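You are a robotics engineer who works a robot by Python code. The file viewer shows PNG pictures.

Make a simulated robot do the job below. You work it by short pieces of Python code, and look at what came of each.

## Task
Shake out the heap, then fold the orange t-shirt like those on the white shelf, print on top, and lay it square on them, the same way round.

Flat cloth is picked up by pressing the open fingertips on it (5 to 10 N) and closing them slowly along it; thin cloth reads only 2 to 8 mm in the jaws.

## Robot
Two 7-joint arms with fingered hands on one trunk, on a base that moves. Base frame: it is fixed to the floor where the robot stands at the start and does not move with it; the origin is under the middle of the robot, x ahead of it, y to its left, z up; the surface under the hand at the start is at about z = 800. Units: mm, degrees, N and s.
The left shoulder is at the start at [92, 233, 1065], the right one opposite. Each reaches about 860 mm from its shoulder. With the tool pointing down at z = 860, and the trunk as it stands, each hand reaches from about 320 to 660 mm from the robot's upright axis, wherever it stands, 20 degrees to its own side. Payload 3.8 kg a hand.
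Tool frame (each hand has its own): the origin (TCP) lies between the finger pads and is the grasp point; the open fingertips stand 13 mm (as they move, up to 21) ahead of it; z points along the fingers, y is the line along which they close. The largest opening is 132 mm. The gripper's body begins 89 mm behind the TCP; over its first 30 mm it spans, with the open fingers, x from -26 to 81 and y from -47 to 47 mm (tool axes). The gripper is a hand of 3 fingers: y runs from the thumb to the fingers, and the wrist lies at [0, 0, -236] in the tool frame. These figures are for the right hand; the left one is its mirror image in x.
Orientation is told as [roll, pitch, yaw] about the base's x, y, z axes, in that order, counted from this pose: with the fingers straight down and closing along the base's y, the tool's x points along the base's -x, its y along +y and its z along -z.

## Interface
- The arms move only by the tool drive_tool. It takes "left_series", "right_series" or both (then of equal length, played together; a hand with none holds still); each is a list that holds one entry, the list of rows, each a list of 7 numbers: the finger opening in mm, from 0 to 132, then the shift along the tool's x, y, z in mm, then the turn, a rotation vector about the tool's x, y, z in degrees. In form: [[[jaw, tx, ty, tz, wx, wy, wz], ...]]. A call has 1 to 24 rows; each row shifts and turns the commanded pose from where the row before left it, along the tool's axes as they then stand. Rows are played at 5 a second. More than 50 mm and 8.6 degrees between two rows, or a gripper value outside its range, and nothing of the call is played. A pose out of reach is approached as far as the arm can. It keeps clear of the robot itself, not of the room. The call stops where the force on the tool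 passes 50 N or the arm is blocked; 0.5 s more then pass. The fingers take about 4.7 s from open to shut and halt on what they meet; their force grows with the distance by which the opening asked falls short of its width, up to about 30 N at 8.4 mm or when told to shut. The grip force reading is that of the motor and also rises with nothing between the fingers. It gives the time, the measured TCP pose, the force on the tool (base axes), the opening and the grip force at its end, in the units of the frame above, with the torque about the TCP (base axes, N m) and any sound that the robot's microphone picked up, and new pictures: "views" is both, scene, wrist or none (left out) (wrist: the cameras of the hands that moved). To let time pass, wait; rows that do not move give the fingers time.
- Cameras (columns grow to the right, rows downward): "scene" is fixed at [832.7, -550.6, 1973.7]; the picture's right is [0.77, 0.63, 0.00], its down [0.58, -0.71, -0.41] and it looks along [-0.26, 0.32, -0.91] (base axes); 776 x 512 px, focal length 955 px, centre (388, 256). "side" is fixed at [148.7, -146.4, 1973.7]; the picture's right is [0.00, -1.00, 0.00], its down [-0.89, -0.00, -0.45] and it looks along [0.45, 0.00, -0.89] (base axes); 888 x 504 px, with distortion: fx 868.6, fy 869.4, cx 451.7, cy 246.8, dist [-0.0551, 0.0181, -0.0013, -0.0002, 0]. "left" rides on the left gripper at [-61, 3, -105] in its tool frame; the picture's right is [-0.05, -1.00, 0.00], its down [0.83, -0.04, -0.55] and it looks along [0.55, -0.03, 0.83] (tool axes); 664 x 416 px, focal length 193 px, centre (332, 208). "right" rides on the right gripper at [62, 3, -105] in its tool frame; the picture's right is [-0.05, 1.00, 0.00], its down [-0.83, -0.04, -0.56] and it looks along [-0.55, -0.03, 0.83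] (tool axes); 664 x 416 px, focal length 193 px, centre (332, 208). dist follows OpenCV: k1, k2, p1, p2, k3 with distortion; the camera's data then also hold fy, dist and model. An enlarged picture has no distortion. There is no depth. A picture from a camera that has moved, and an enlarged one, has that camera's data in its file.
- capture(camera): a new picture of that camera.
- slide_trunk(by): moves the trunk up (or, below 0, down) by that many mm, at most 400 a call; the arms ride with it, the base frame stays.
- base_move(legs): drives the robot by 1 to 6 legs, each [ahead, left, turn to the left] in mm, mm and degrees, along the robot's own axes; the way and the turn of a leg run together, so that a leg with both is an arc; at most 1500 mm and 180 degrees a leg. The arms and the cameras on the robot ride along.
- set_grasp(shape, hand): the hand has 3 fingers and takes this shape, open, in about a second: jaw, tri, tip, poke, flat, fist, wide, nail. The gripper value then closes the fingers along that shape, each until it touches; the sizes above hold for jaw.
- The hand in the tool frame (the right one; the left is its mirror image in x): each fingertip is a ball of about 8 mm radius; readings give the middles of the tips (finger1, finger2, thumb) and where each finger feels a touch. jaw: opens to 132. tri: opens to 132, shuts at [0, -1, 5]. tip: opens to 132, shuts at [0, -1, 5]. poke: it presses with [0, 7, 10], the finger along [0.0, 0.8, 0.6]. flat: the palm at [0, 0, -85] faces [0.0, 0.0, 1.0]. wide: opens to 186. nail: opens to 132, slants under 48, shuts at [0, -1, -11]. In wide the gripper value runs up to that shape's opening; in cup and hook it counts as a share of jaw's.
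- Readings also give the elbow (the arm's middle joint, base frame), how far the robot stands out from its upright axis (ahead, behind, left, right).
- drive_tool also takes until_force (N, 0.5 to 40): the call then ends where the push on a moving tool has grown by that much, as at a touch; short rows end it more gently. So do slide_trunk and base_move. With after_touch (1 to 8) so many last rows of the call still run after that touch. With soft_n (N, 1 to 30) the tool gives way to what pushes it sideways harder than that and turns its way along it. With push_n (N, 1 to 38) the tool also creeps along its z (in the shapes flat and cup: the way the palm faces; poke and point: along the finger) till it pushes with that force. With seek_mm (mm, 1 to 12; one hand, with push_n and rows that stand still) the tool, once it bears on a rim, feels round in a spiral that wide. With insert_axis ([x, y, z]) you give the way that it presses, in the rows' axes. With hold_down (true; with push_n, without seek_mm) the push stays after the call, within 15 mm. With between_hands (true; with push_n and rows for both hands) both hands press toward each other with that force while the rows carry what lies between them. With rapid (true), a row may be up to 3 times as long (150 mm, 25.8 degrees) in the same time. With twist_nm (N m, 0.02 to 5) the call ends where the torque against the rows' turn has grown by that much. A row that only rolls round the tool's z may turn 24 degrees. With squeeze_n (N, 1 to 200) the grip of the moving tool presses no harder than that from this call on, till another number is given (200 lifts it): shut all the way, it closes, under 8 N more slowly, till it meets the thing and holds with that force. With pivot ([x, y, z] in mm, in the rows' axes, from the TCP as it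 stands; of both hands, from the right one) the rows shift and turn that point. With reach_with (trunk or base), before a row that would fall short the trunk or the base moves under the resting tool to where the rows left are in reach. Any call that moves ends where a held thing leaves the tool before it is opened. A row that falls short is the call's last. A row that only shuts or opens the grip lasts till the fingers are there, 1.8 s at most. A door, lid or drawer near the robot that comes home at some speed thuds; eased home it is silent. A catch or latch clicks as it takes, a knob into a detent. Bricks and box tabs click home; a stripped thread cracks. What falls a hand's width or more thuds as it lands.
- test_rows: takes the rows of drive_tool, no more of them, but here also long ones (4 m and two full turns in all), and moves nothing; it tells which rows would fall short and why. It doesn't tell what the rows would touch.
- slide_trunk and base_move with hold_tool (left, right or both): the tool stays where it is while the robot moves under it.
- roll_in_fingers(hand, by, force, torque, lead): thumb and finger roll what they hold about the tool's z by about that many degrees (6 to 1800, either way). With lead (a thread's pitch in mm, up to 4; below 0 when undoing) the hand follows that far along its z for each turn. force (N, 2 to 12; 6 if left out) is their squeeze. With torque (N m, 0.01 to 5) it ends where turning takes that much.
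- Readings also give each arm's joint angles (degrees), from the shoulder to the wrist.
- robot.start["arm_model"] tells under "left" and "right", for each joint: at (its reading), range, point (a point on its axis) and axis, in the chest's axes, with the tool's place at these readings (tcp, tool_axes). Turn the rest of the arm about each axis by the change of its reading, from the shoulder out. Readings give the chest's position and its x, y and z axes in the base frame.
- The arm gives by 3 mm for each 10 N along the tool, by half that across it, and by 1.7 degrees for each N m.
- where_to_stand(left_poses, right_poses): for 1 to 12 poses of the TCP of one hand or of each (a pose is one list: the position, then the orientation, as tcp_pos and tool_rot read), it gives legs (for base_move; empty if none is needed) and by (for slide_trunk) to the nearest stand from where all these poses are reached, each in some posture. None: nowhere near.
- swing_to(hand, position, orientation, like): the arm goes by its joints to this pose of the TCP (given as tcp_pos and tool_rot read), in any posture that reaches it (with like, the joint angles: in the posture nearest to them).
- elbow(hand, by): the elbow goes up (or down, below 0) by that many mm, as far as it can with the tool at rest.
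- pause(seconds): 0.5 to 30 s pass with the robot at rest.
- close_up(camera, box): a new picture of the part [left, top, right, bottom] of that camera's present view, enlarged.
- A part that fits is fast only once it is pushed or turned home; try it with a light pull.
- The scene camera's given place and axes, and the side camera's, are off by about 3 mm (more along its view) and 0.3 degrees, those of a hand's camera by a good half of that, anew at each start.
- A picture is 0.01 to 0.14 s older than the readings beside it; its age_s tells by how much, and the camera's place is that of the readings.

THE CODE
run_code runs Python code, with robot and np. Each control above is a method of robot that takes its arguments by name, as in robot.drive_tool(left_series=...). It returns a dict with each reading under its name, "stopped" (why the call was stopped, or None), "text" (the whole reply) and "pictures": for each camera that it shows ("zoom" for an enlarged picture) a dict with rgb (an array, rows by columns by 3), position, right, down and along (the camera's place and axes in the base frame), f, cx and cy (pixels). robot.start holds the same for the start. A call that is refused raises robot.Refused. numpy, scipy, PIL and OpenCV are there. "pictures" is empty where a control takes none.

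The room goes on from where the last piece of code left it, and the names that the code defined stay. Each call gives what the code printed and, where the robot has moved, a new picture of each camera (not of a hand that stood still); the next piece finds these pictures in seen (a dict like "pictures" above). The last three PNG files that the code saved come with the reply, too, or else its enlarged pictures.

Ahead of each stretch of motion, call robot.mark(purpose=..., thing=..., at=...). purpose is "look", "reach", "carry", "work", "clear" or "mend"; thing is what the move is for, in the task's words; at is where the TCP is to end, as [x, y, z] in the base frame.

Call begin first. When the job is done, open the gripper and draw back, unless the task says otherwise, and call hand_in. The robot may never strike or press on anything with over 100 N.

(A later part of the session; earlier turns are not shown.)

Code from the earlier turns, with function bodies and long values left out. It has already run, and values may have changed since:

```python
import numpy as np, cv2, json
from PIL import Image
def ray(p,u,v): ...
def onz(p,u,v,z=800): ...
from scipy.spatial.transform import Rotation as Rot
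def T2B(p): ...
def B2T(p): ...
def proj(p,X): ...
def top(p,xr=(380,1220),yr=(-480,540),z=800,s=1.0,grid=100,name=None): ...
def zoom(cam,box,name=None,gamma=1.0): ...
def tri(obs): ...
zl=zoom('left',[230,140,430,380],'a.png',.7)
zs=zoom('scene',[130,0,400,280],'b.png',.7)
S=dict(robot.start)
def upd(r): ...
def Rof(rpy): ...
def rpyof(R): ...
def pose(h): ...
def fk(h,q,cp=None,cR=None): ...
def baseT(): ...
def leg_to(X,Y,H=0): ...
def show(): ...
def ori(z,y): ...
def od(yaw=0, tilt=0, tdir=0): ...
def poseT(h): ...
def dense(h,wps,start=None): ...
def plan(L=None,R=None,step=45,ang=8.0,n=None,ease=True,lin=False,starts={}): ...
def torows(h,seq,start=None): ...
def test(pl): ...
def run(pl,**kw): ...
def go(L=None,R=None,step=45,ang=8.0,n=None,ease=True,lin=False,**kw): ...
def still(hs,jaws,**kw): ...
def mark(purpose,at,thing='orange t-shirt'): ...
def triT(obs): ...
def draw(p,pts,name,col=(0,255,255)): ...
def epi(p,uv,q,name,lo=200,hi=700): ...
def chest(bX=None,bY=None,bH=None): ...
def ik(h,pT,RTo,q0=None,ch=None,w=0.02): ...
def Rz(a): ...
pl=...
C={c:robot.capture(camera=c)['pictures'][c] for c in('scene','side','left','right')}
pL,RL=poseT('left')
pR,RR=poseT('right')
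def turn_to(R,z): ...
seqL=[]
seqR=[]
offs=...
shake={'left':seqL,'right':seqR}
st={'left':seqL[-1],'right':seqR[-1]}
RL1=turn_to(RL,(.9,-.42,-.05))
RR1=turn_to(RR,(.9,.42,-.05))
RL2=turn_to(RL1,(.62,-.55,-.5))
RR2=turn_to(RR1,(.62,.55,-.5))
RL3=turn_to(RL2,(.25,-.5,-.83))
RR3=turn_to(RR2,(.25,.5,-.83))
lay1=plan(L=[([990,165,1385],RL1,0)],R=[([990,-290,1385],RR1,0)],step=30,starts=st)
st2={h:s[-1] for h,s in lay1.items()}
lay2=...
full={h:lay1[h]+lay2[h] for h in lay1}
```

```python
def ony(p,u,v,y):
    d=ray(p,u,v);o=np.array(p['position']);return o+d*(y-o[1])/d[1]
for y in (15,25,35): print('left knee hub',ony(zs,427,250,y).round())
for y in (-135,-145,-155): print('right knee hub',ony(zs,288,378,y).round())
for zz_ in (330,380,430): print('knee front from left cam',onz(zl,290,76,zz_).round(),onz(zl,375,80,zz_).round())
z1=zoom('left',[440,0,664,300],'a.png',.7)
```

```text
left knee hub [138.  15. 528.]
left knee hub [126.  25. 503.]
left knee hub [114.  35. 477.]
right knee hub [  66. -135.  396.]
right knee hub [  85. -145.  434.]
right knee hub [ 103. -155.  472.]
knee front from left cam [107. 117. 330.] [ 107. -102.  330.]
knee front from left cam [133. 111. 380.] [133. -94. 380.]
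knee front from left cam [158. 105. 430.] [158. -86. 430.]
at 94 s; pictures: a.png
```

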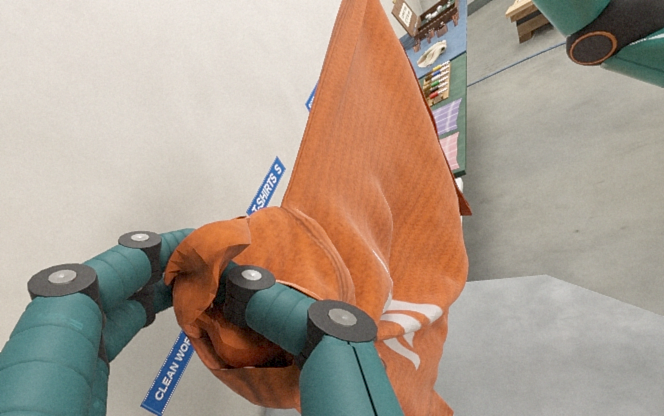

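```python
mark('work',[705,-395,1535])
upd(robot.base_move(legs=[leg_to(228,-160,0)]));show()
pL,RL=poseT('left');pR,RR=poseT('right')
RL1=turn_to(RL,(.95,-.25,-.1));RR1=turn_to(RR,(.85,.5,-.1))
offs=[(25,15,-60),(50,30,-120),(50,30,-120),(100,35,-20),(100,35,-20),(45,40,-125),(45,40,-125),(100,45,-20),(100,45,-20),(45,50,-125),(45,50,-125),(100,55,-20),(100,55,-20),(110,60,-70),(115,62,-90)]
seqL=[];seqR=[]
for i,o in enumerate(offs):
    seqL.append((pL+o,RL,0.));seqR.append((pR+o+np.array([0,8,0]),RR,0.))
shake={'left':seqL,'right':seqR};test(shake)
st={'left':seqL[-1],'right':seqR[-1]}
RL2=turn_to(RL1,(.5,-.15,-.85));RR2=ori((.45,.45,-.77),(-.85,.3,-.3))
RL3=turn_to(RL2,(-.3,-.1,-.95));RR3=ori((-.35,.1,-.93),(-.93,0,.35))
lay1=plan(L=[([985,165,1385],RL1,0)],R=[([985,-288,1385],RR1,0)],step=28,starts=st)
st2={h:s[-1] for h,s in lay1.items()}
lay2=plan(L=[([975,165,1335],RL1,0),([745,165,1100],RL2,0),([490,165,840],RL3,0)],R=[([975,-288,1335],RR1,0),([750,-288,1100],RR2,0),([500,-288,835],RR3,0)],step=36,starts=st2)
full={h:lay1[h]+lay2[h] for h in lay1};test(full)
for h in('left','right'):
    q=None
    for p,R_,j in full[h][::4]+full[h][-1:]:
        q,e1,e2,el=ik(h,p,R_,q);print(h,p.round(),q.round(),round(e1,1),el.round())
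```

```text
t 95.6 stopped None baseT [ 227.4 -157.2    0.4] trunk [-354.0, 128.0] out [500.0, 280.0, 470.0, 480.0]
left T [ 700.4   69.7 1535.3] z [ 0.61 -0.79 -0.02] y [0.57 0.42 0.71] F [ 0.2 -1.6 -0.2] gap 7.8 gf 30.1 elb [ 552.  208. 1245.] q [143.9, 56.8, 6.3, 62.8, -103.1, 99.4, -136.3]
right T [ 703.8 -386.9 1535.1] z [ 0.56  0.82 -0.11] y [-0.83  0.55 -0.07] F [ 0.3  0.9 -0.4] gap 0.0 gf 30.0 elb [ 516. -554. 1268.] q [151.9, 65.4, -18.0, 51.6, -83.0, 93.7, 79.6]
15 rows: every row is in reach
left fingertips at the last pose, as now bent (base frame): [[795.0, -217.0, 1459.0], [816.0, -214.0, 1446.0], [794.0, -214.0, 1442.0]]
right fingertips at the last pose, as now bent (base frame): [[619.0, -617.0, 1432.0], [621.0, -616.0, 1456.0], [625.0, -627.0, 1445.0]]
30 rows: every row is in reach
left fingertips at the last pose, as now bent (base frame): [[520.0, -62.0, 835.0], [525.0, -38.0, 831.0], [510.0, -50.0, 841.0]]
right fingertips at the last pose, as now bent (base frame): [[326.0, -475.0, 830.0], [338.0, -454.0, 832.0], [342.0, -469.0, 828.0]]
left [ 828.  134. 1441.] [ 127.   62.    4.   55.  -94.   88. -155.] 0.0 [ 567.  248. 1176.]
left [ 924.  153. 1407.] [ 124.   64.  -11.   58. -106.   72. -148.] 0.0 [ 571.  250. 1163.]
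left [ 982.  165. 1367.] [ 122.   64.  -23.   60. -116.   61. -137.] 0.0 [ 575.  249. 1153.]
left [ 915.  165. 1245.] [ 109.   78.  -26.   83. -106.   74. -123.] 0.0 [ 528.  314. 1121.]
left [ 805.  165. 1154.] [ 106.   92.  -32.  100.  -88.   87. -114.] 0.0 [ 464.  353. 1136.]
left [ 702.  165. 1056.] [ 102.  104.  -39.  114.  -71.   90. -110.] 0.0 [ 404.  374. 1148.]
left [602. 165. 954.] [  93.  115.  -46.  128.  -61.   85. -112.] 0.0 [ 353.  379. 1161.]
left [502. 165. 853.] [  75.  117.  -50.  139.  -62.   79. -113.] 0.0 [ 348.  378. 1165.]
left [490. 165. 840.] [  64.  117.  -42.  139.  -62.   77. -114.] 0.0 [ 352.  376. 1168.]
right [ 831. -315. 1441.] [131.  60. -18.  63. -85.  76.  77.] 0.0 [ 577. -542. 1193.]
right [ 926. -298. 1406.] [ 130.   55.  -26.   61. -100.   64.   82.] 0.0 [ 594. -517. 1182.]
right [ 982. -288. 1367.] [ 128.   52.  -32.   61. -110.   56.   89.] 0.0 [ 606. -503. 1167.]
right [ 916. -288. 1245.] [115.  64. -33.  84. -99.  66.  85.] 0.0 [ 584. -570. 1122.]
right [ 809. -288. 1154.] [112.  74. -35. 103. -87.  78.  82.] 0.0 [ 550. -613. 1122.]
right [ 708. -288. 1055.] [111.  79. -42. 118. -75.  84.  83.] 0.0 [ 527. -634. 1125.]
right [ 610. -288.  952.] [107.  80. -50. 130. -67.  85.  86.] 0.0 [ 528. -637. 1109.]
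right [ 512. -288.  848.] [100.  71. -62. 138. -68.  84.  91.] 0.0 [ 557. -615. 1061.]
right [ 500. -288.  835.] [100.  70. -65. 138. -69.  84.  92.] 0.0 [ 562. -610. 1054.]
at 97 s; pictures: scene, right, left, side
```

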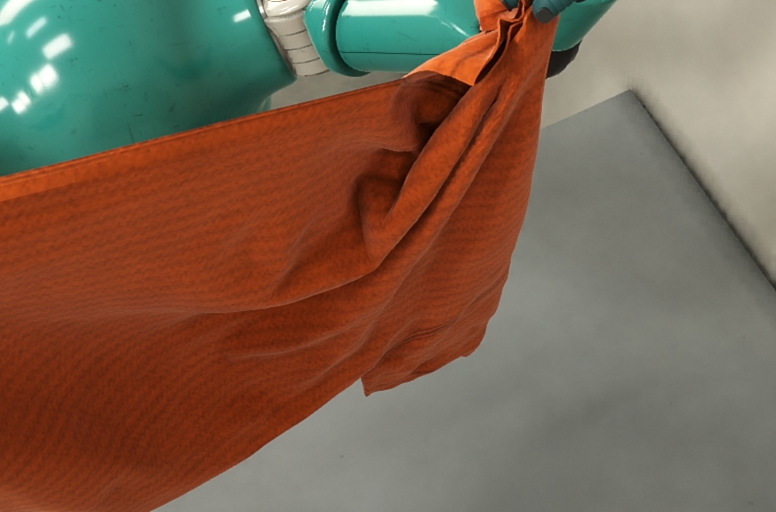

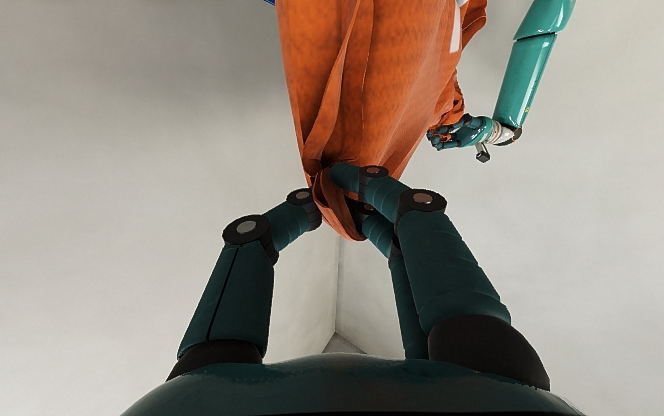

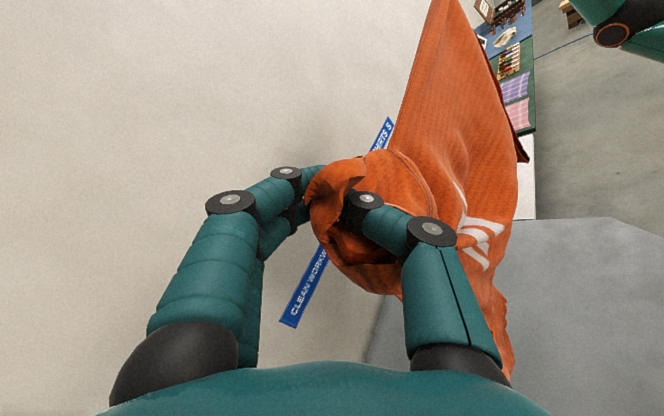

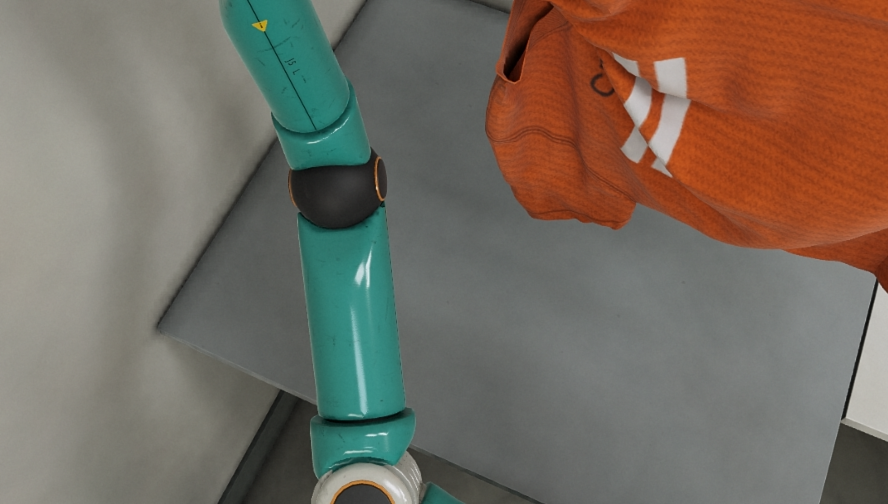

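```python
mark('work',[985,-288,1385])
r=run(shake,rapid=True);show()
if not r['stopped']:
    r=run(lay1);show()
```

```text
t 104.1 stopped None baseT [ 227.5 -157.3    0.4] trunk [-354.0, 128.0] out [620.0, 280.0, 530.0, 470.0]
left T [ 815.   131.  1445.7] z [ 0.61 -0.79 -0.02] y [0.56 0.42 0.71] F [ 0.4 -1.1 -0.2] gap 7.8 gf 30.3 elb [ 574.  234. 1179.] q [128.0, 59.1, 11.6, 54.8, -99.1, 93.4, -155.1]
right T [ 818.4 -317.8 1445.1] z [ 0.56  0.82 -0.1 ] y [-0.83  0.55 -0.07] F [ 0.1  0.2 -0.4] gap 0.0 gf 30.0 elb [ 571. -549. 1196.] q [132.3, 61.7, -19.7, 63.0, -80.8, 76.2, 76.9]
t 106.5 stopped None baseT [ 227.5 -157.3    0.4] trunk [-354.0, 128.0] out [780.0, 280.0, 440.0, 410.0]
left T [ 985.5  164.6 1384.7] z [ 0.96 -0.26 -0.1 ] y [0.25 0.63 0.73] F [ 0.  -1.3 -0.4] gap 7.8 gf 30.1 elb [ 596.  211. 1157.] q [123.8, 54.9, -6.6, 53.8, -129.3, 68.5, -144.7]
right T [ 985.5 -287.9 1384.2] z [ 0.86  0.51 -0.11] y [-0.52  0.85 -0.12] F [ 0.4  0.9 -0.7] gap 0.0 gf 29.9 elb [ 603. -492. 1187.] q [132.0, 51.4, -35.3, 54.7, -107.5, 55.9, 85.6]
at 107 s; pictures: scene, right, left, side
```

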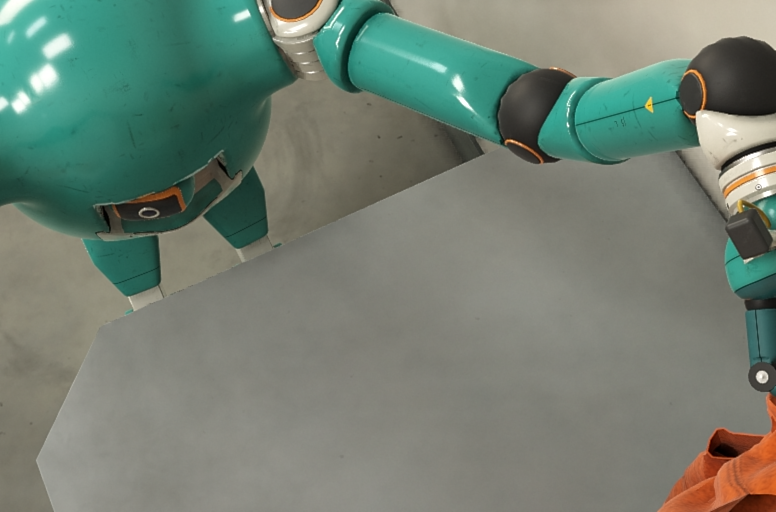

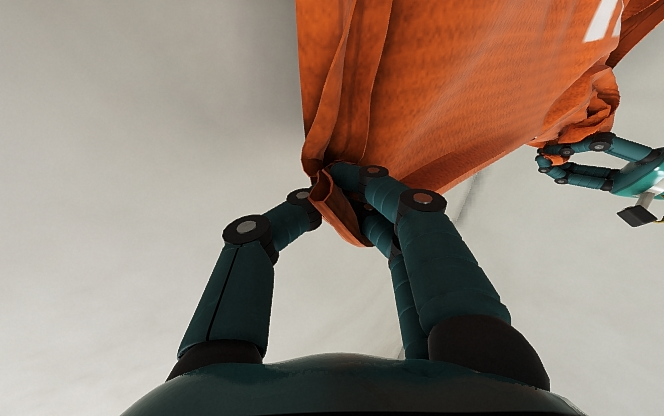

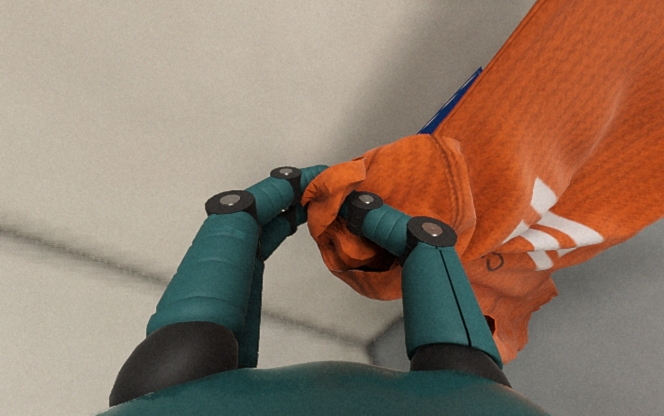

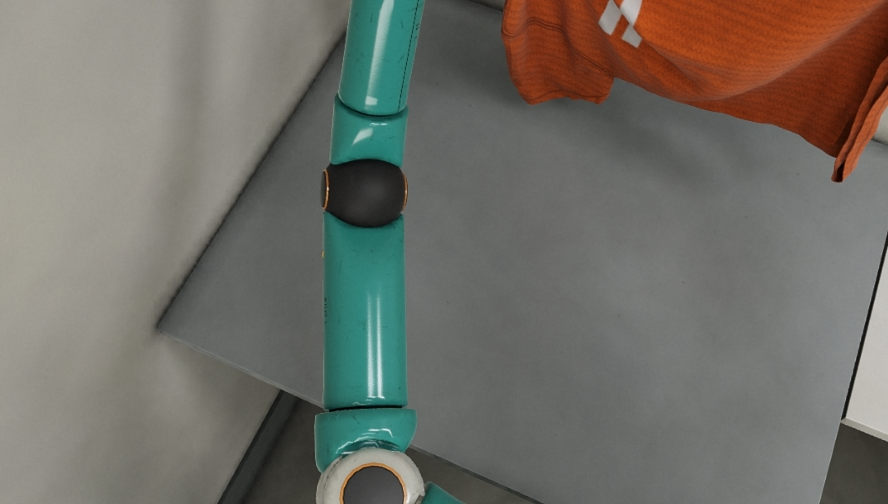

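```python
mark('work',[500,-288,835])
r=run(lay2);show()
def tops(name='a.png',xr=(380,1220),yr=(-480,540),s=1.0,z=805):
    a=robot.capture(camera='side')['pictures']['side'];top(a,xr,yr,z,s,name=name)
    return a
a=tops()
```

```text
t 112.5 stopped None baseT [ 227.5 -157.3    0.4] trunk [-354.0, 128.0] out [410.0, 280.0, 610.0, 520.0]
left T [488.5 165.8 840.5] z [-0.3  -0.1  -0.95] y [ 0.87  0.39 -0.32] F [ 0.3 -0.6 -0.1] gap 7.8 gf 29.8 elb [ 351.  371. 1179.] q [55.4, 119.2, -35.0, 138.8, -60.1, 74.8, -115.1]
right T [ 500.4 -287.5  833.7] z [-0.35  0.11 -0.93] y [-0.94 -0.    0.35] F [ 0.3 -0.1  0. ] gap 0.0 gf 30.3 elb [ 560. -608. 1013.] q [90.0, 65.9, -53.3, 138.1, -71.4, 91.0, 94.2]
at 113 s; pictures: scene, right, left, side, a.png
```

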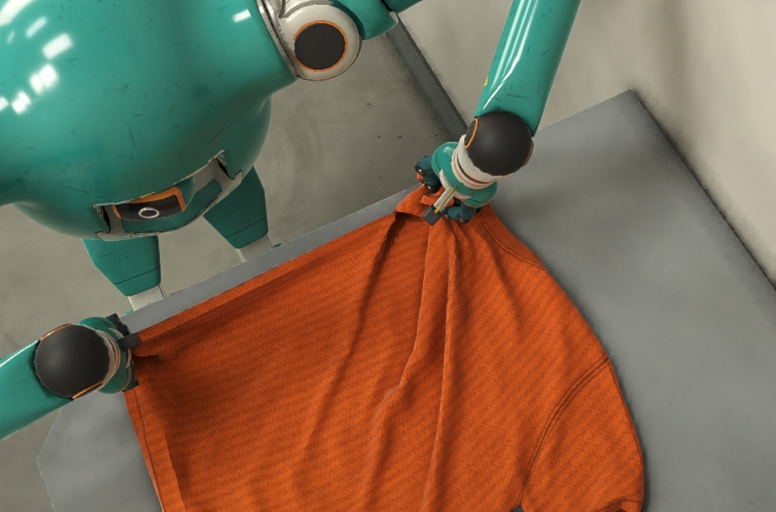

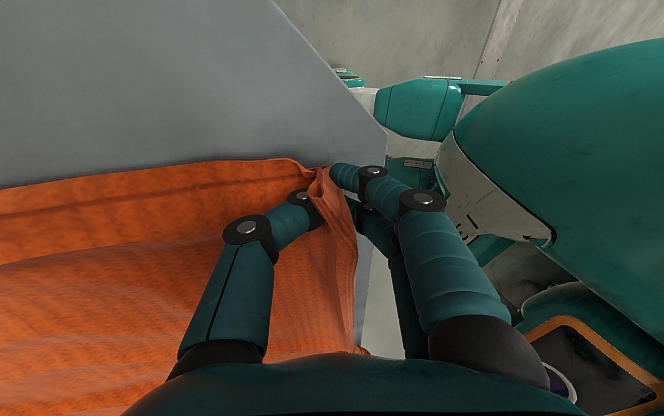

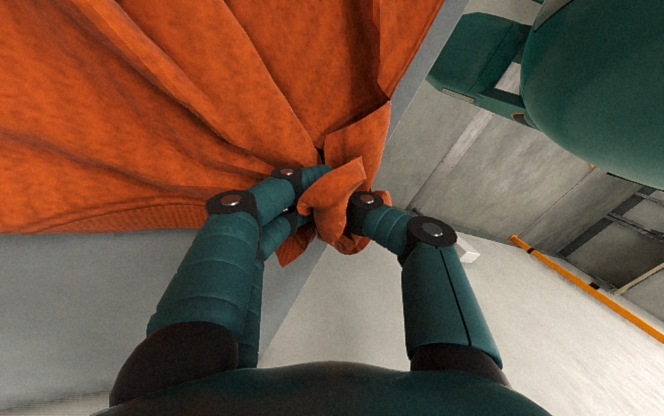

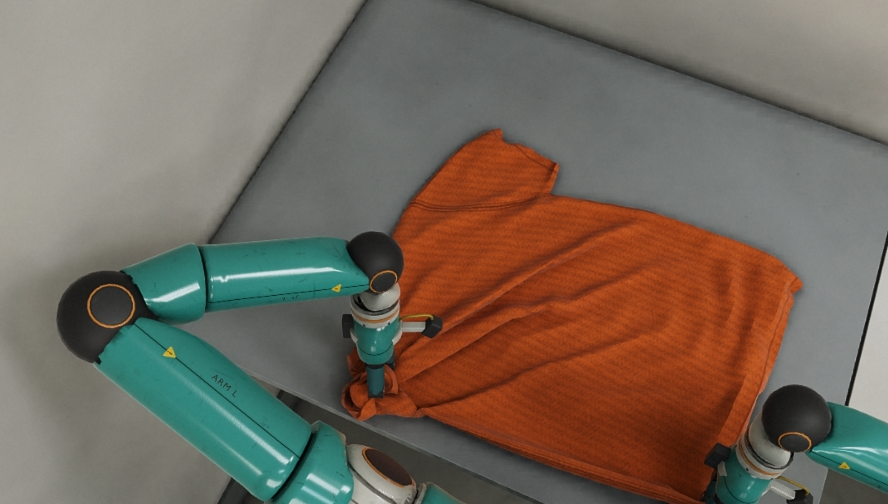

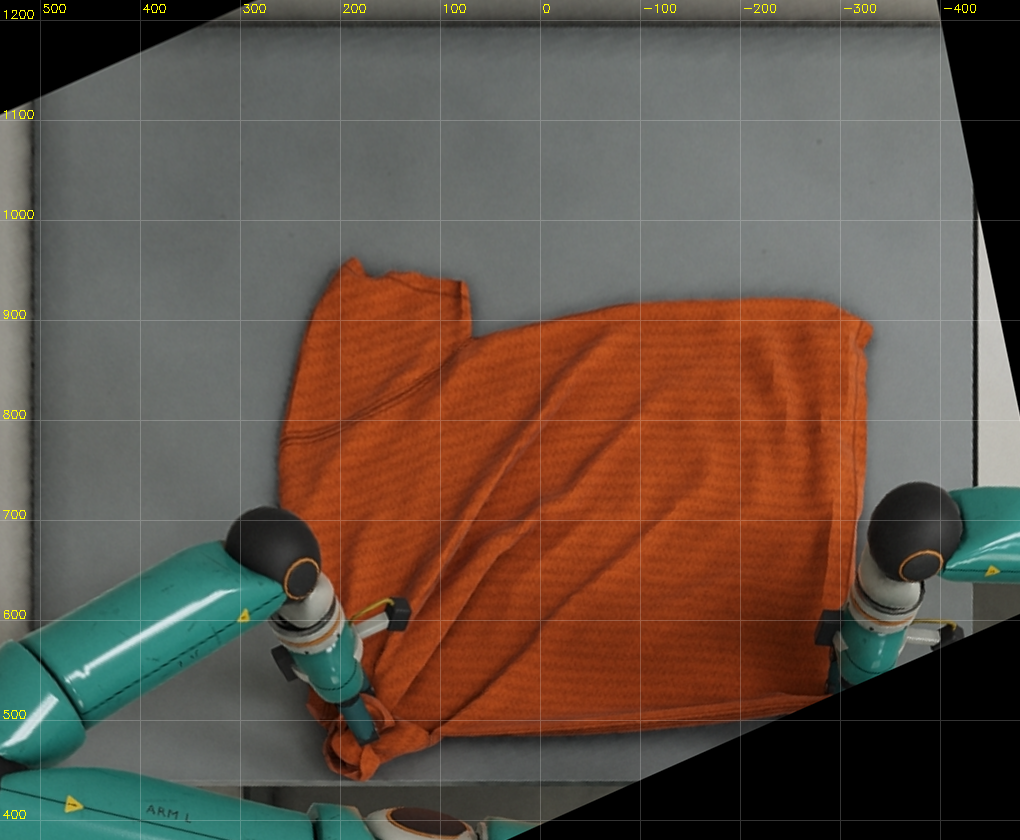

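```python
mark('clear',[540,250,960])
pL,RL=poseT('left')
go(L=[([490,168,828],None,40)],n=5)
still(['left'],[70])
go(L=[([505,175,890],turn_to(RL,(-.2,-.05,-.98)),80),([540,255,975],od(-75,5,180),80)],step=25);show()
a=tops()
z1=zoom('scene',[380,130,640,380],'b.png',.8);z4=zoom('side',[290,270,530,450],'c.png',.7)
```

```text
t 118.8 stopped None baseT [ 227.6 -157.3    0.4] trunk [-354.0, 128.0] out [410.0, 280.0, 580.0, 520.0]
left T [541.  256.3 970.3] z [-0.1  -0.   -0.99] y [ 0.96  0.26 -0.1 ] F [ 0.2 -0.2 -0.3] gap 81.6 gf 0.1 elb [ 279.  343. 1229.] q [72.9, 134.4, -38.4, 123.3, -52.5, 87.4, -143.8]
right T [ 500.6 -287.8  834.1] z [-0.35  0.1  -0.93] y [-0.94  0.    0.35] F [0.4 0.1 0. ] gap 0.0 gf 30.2 elb [ 562. -607. 1013.] q [90.4, 65.7, -53.4, 137.9, -71.1, 91.4, 94.5]
at 119 s; pictures: scene, left, side, a.png, b.png, c.png
```

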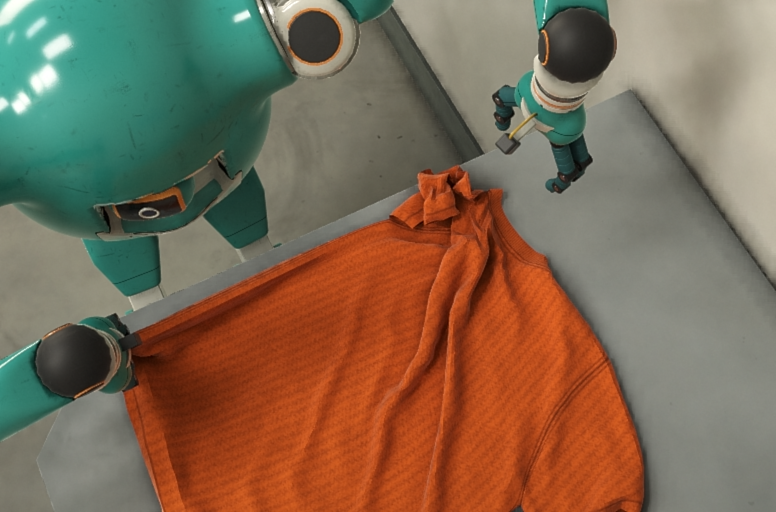

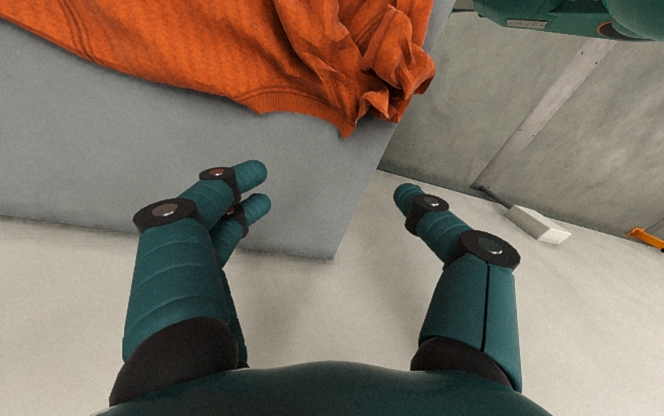

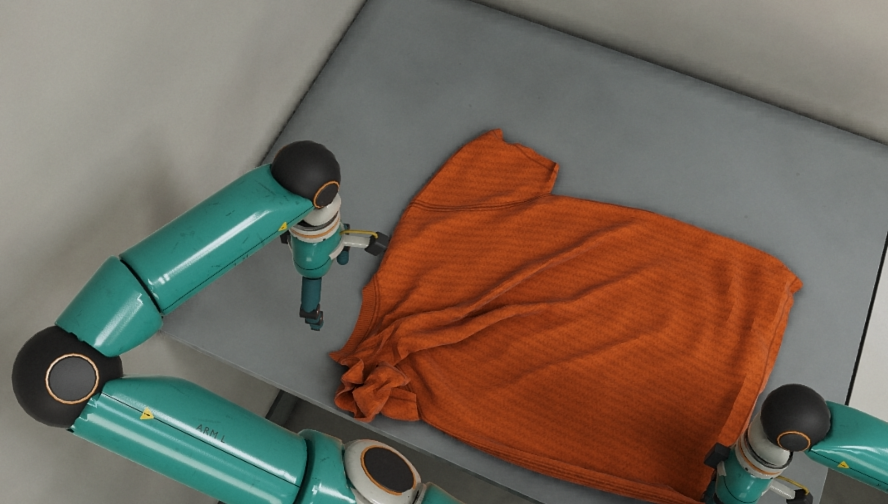

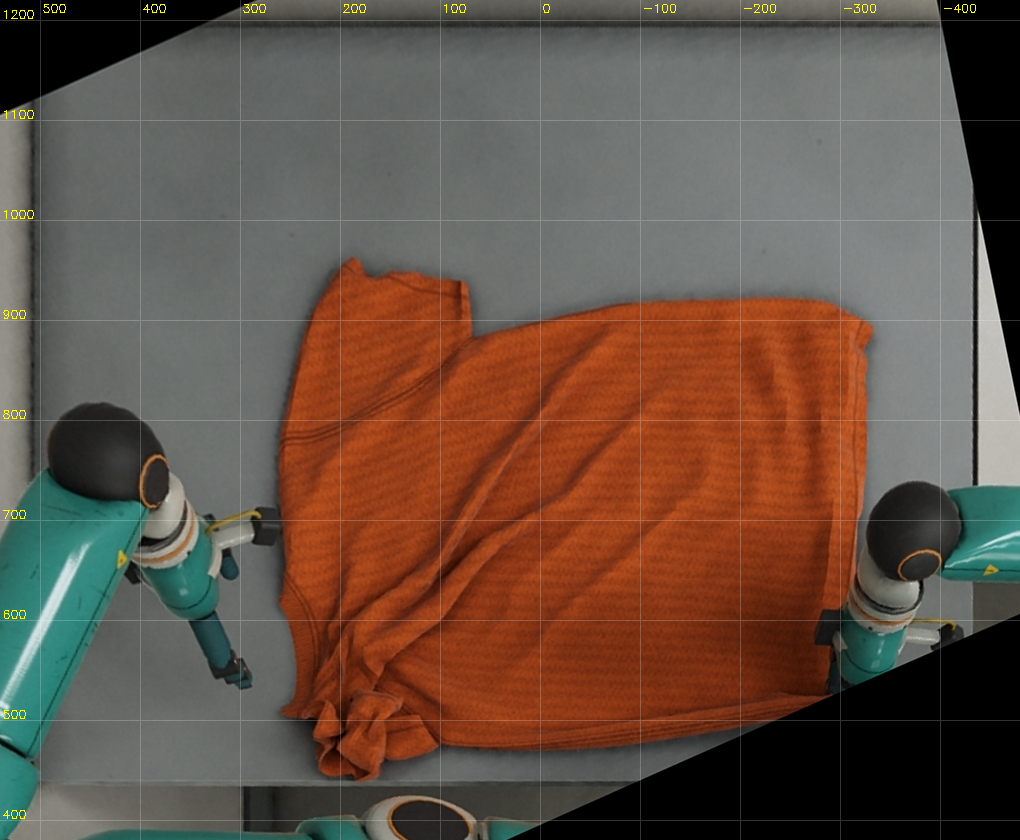

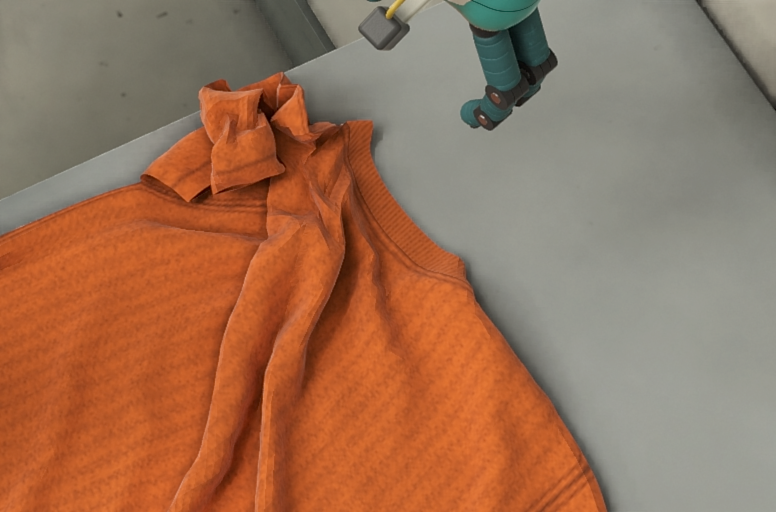

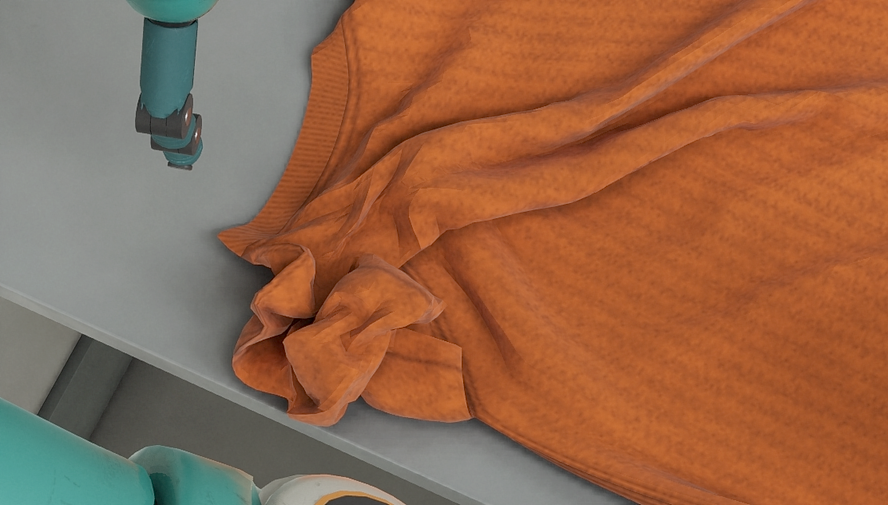

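```python
def pinch(hs,g,push=8,stepg=6,pre=4):
    rows=[g]*pre+list(np.arange(g-stepg,13,-stepg))+[0,0]
    r=still(hs,rows,push_n=push)
    for h in hs: print(h,'gap',S[h+'_finger_gap'],'tips',S[h+'_fingertips'],'z',S[h+'_tcp_pos'][2],'F',S[h+'_ft_force'])
    return r
pl=plan(L=[([700,240,930],od(10),70),([830,218,860],od(75),62),([832,217,822],od(75),62)],step=40,ang=8.4)
r=test(pl)
mark('reach',[832,217,813])
run(pl);show()
z1=zoom('scene',[520,300,700,480],'b.png',.8);z4=zoom('left',[170,60,500,280],'c.png',.7)
```

```text
20 rows: every row is in reach
left fingertips at the last pose, as now bent (base frame): [[819.0, -102.0, 818.0], [804.0, -121.0, 817.0], [887.0, -173.0, 820.0]]
t 123.4 stopped None baseT [ 227.5 -157.3    0.4] trunk [-354.0, 128.0] out [680.0, 280.0, 530.0, 520.0]
left T [832.5 217.3 822.4] z [-0. -0. -1.] y [-0.97  0.26  0.  ] F [-0.1 -0.4 -0.1] gap 63.3 gf 0.1 elb [ 548.  302. 1026.] q [90.0, 69.4, -47.9, 72.4, -97.6, 97.3, 7.2]
right T [ 500.8 -287.7  834.5] z [-0.35  0.1  -0.93] y [-0.94  0.    0.35] F [ 0.1  0.  -0.3] gap 0.0 gf 29.8 elb [ 562. -607. 1013.] q [90.4, 65.7, -53.4, 137.9, -71.1, 91.4, 94.5]
at 123 s; pictures: scene, left, side, b.png, c.png
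```

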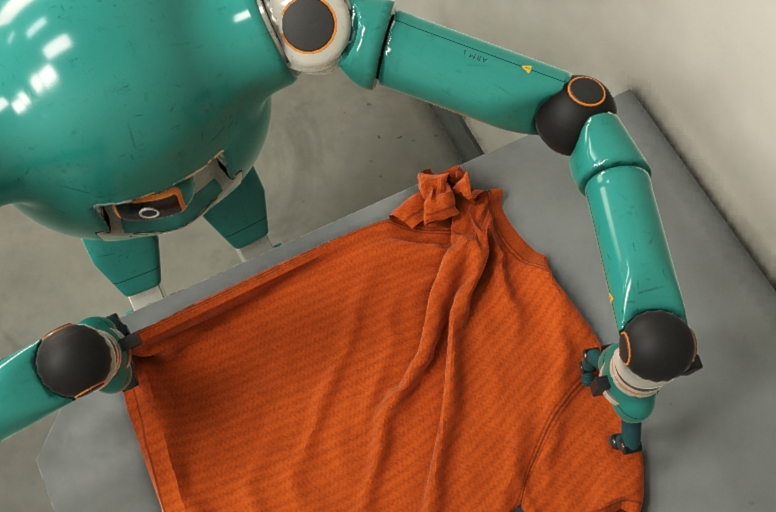

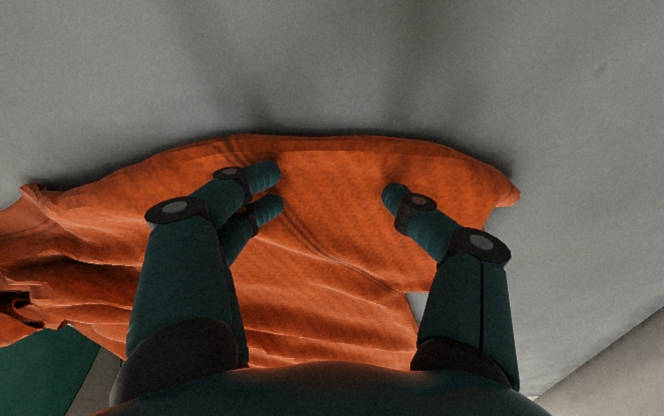

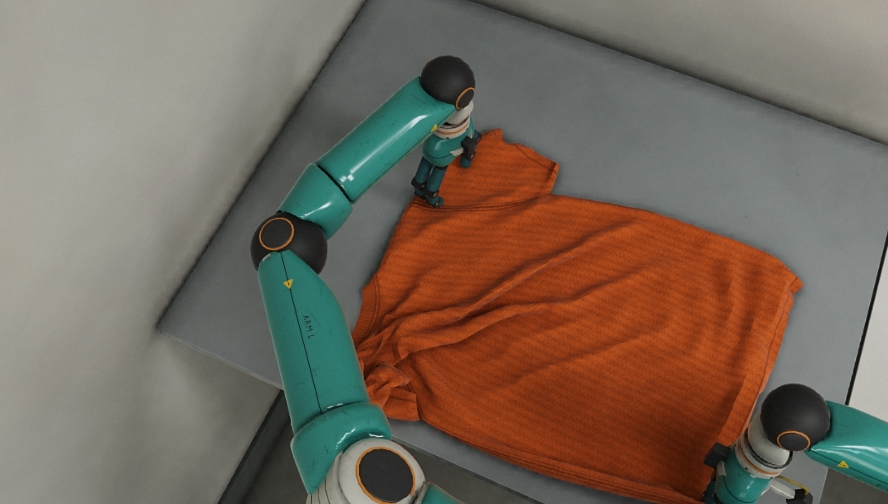

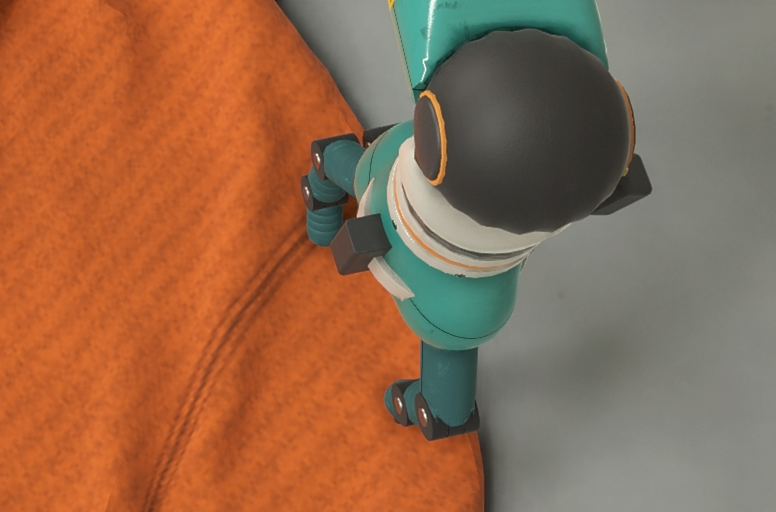

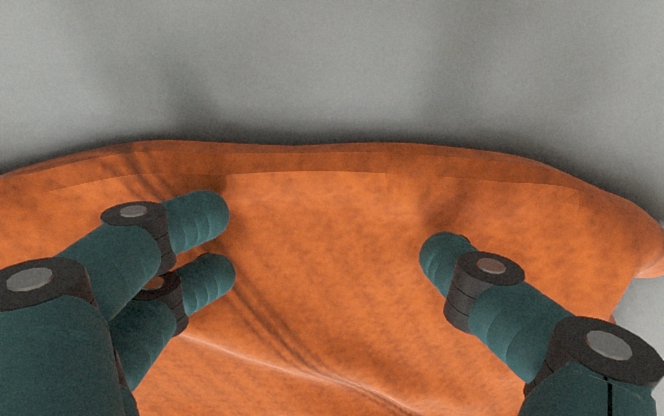

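```python
r=pinch(['left'],62,pre=5);show()
z4=zoom('left',[220,90,440,260],'c.png',.7)
```

```text
left gap 10.5 tips [[-11.8, 9.4, 3.1], [12.5, 8.3, 3.4], [0.7, -4.1, 0.5]] z 810.3 F [-0.3, 0.5, 7.3]
t 129.6 stopped None baseT [ 227.5 -157.3    0.4] trunk [-354.0, 128.0] out [660.0, 280.0, 530.0, 520.0]
left T [833.3 216.8 810.3] z [ 0. -0. -1.] y [-0.97  0.26 -0.01] F [-0.5  0.3  7.3] gap 10.5 gf 30.5 elb [ 547.  302. 1020.] q [88.7, 69.1, -48.1, 72.6, -98.1, 95.6, 7.1]
right T [ 500.3 -288.   834.3] z [-0.35  0.1  -0.93] y [-0.94  0.    0.35] F [ 0.1 -0.2 -0.2] gap 0.0 gf 29.9 elb [ 562. -607. 1013.] q [90.4, 65.7, -53.4, 137.9, -71.2, 91.4, 94.5]
at 130 s; pictures: scene, left, side, c.png
```

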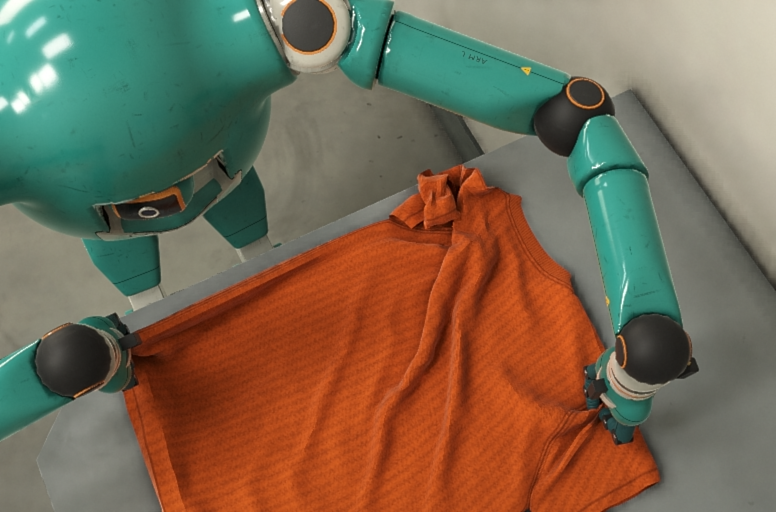

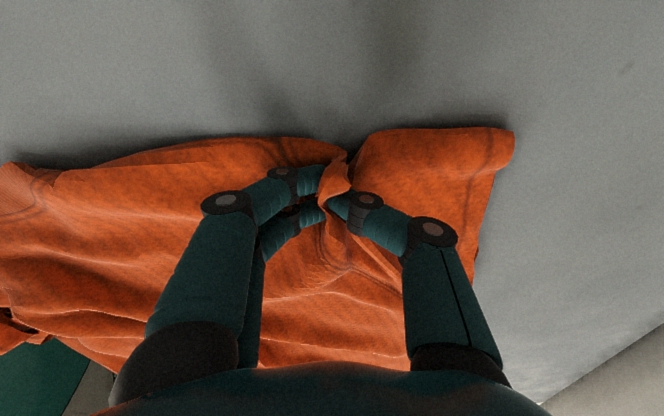

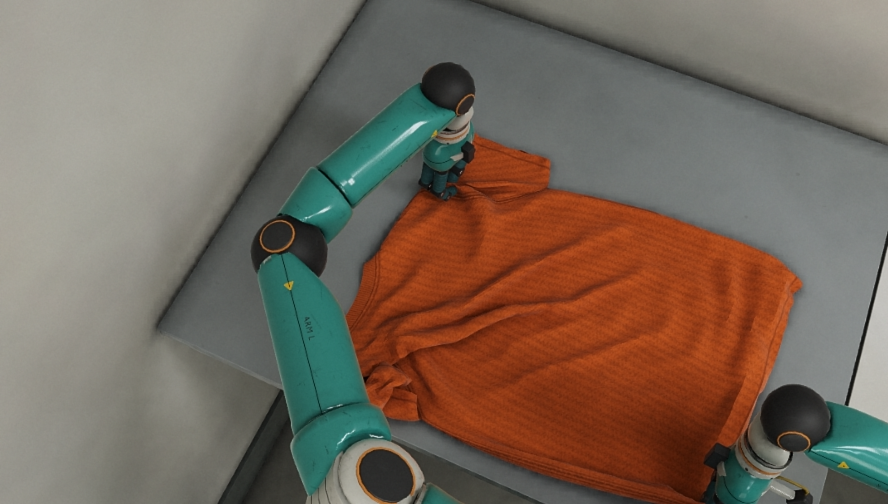

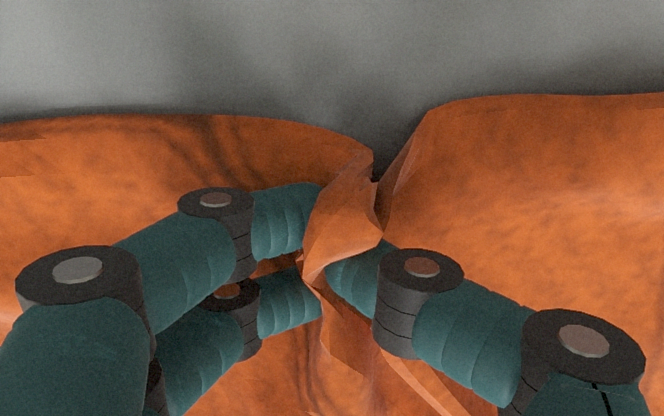

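```python
pl=plan(L=[([845,222,840],od(72,4,10),0),([915,255,836],od(58,18,15),0)],step=14,ang=4)
r=test(pl)
mark('work',[915,255,836])
run(pl);show()
a=tops()
```

```text
10 rows: every row is in reach
left fingertips at the last pose, as now bent (base frame): [[945.0, -126.0, 830.0], [927.0, -141.0, 824.0], [942.0, -144.0, 833.0]]
t 132.1 stopped None baseT [ 227.5 -157.3    0.4] trunk [-353.0, 128.0] out [730.0, 280.0, 520.0, 520.0]
left T [915.2 255.3 832. ] z [ 0.3   0.08 -0.95] y [-0.82  0.54 -0.21] F [-0.3 -1.1 -0.3] gap 10.2 gf 30.2 elb [ 553.  297. 1027.] q [91.3, 68.5, -48.9, 66.6, -108.3, 81.5, -14.2]
right T [ 500.7 -287.6  834.3] z [-0.35  0.1  -0.93] y [-0.94  0.    0.35] F [ 0.2  0.2 -0.3] gap 0.0 gf 30.1 elb [ 562. -607. 1013.] q [90.4, 65.7, -53.4, 137.9, -71.1, 91.4, 94.5]
at 132 s; pictures: scene, left, side, a.png
```

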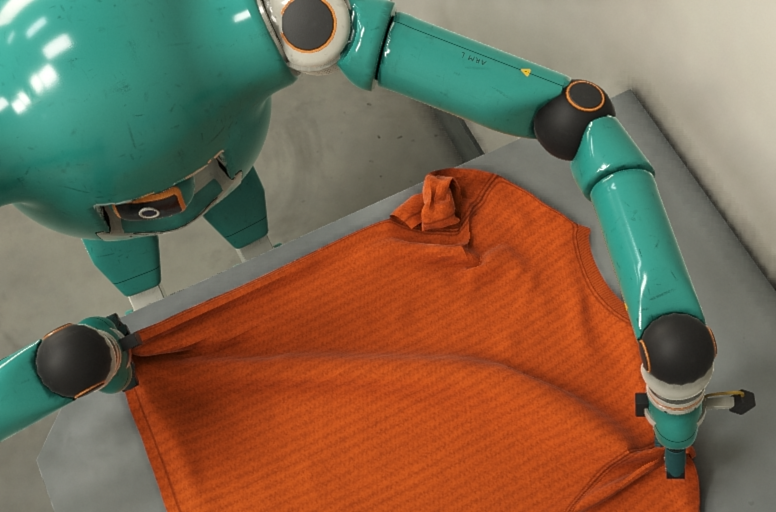

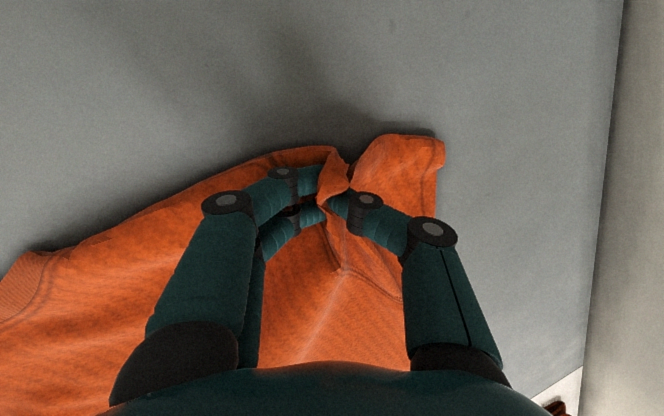

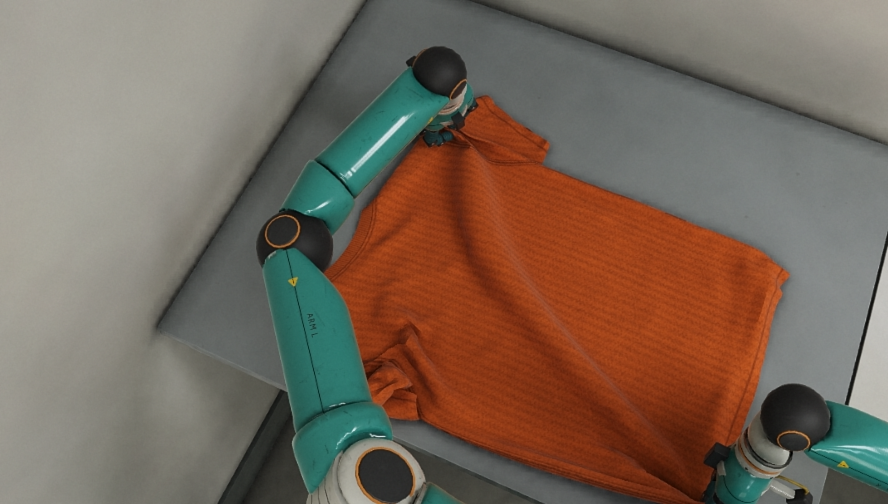

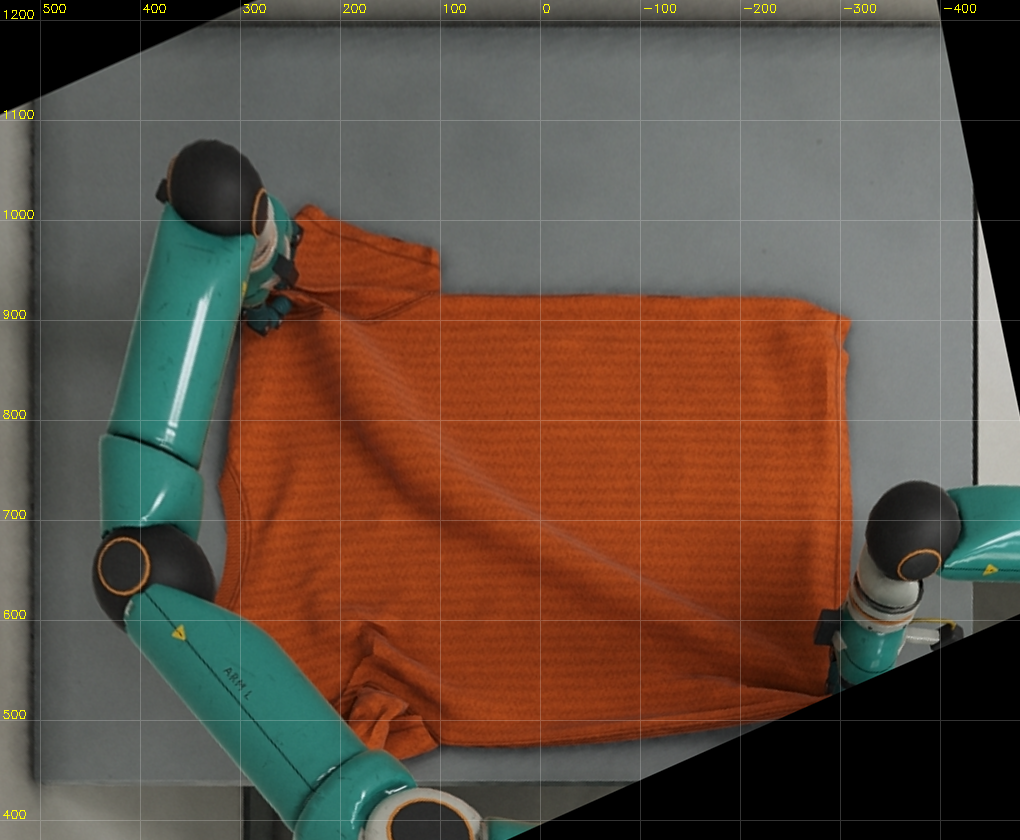

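```python
mark('clear',[520,200,930])
go(L=[([918,258,820],od(60,12,15),0)],n=3)
go(L=[([935,252,820],od(60,12,15),44)],n=8,ease=False)
pl=plan(L=[([925,250,865],od(62,16,15),56),([720,250,930],od(80,3,0),64),([545,225,930],od(90,6,180),64)],step=42)
test(pl)
mark('reach',[520,200,930])
run(pl);show()
a=tops()
z1=zoom('scene',[370,140,530,270],'b.png',.8);z3=zoom('left',[190,100,470,330],'c.png',.7)
```

```text
12 rows: every row is in reach
left fingertips at the last pose, as now bent (base frame): [[566.0, 7.0, 926.0], [557.0, -14.0, 926.0], [617.0, -28.0, 921.0]]
t 138.3 stopped None baseT [ 227.5 -157.3    0.4] trunk [-353.0, 128.0] out [410.0, 280.0, 600.0, 520.0]
left T [544.3 225.9 928. ] z [-0.1  0.  -1. ] y [-1.   0.   0.1] F [ 0.3 -0.5  0. ] gap 63.6 gf 0.1 elb [ 304.  363. 1201.] q [77.8, 126.7, -43.1, 130.3, -59.2, 85.0, 32.1]
right T [ 500.6 -287.7  834.1] z [-0.35  0.1  -0.93] y [-0.94  0.    0.35] F [ 0.4  0.2 -0.3] gap 0.0 gf 29.8 elb [ 562. -607. 1013.] q [90.2, 65.6, -53.5, 137.8, -71.3, 91.4, 94.4]
at 138 s; pictures: scene, left, side, a.png, b.png, c.png
```

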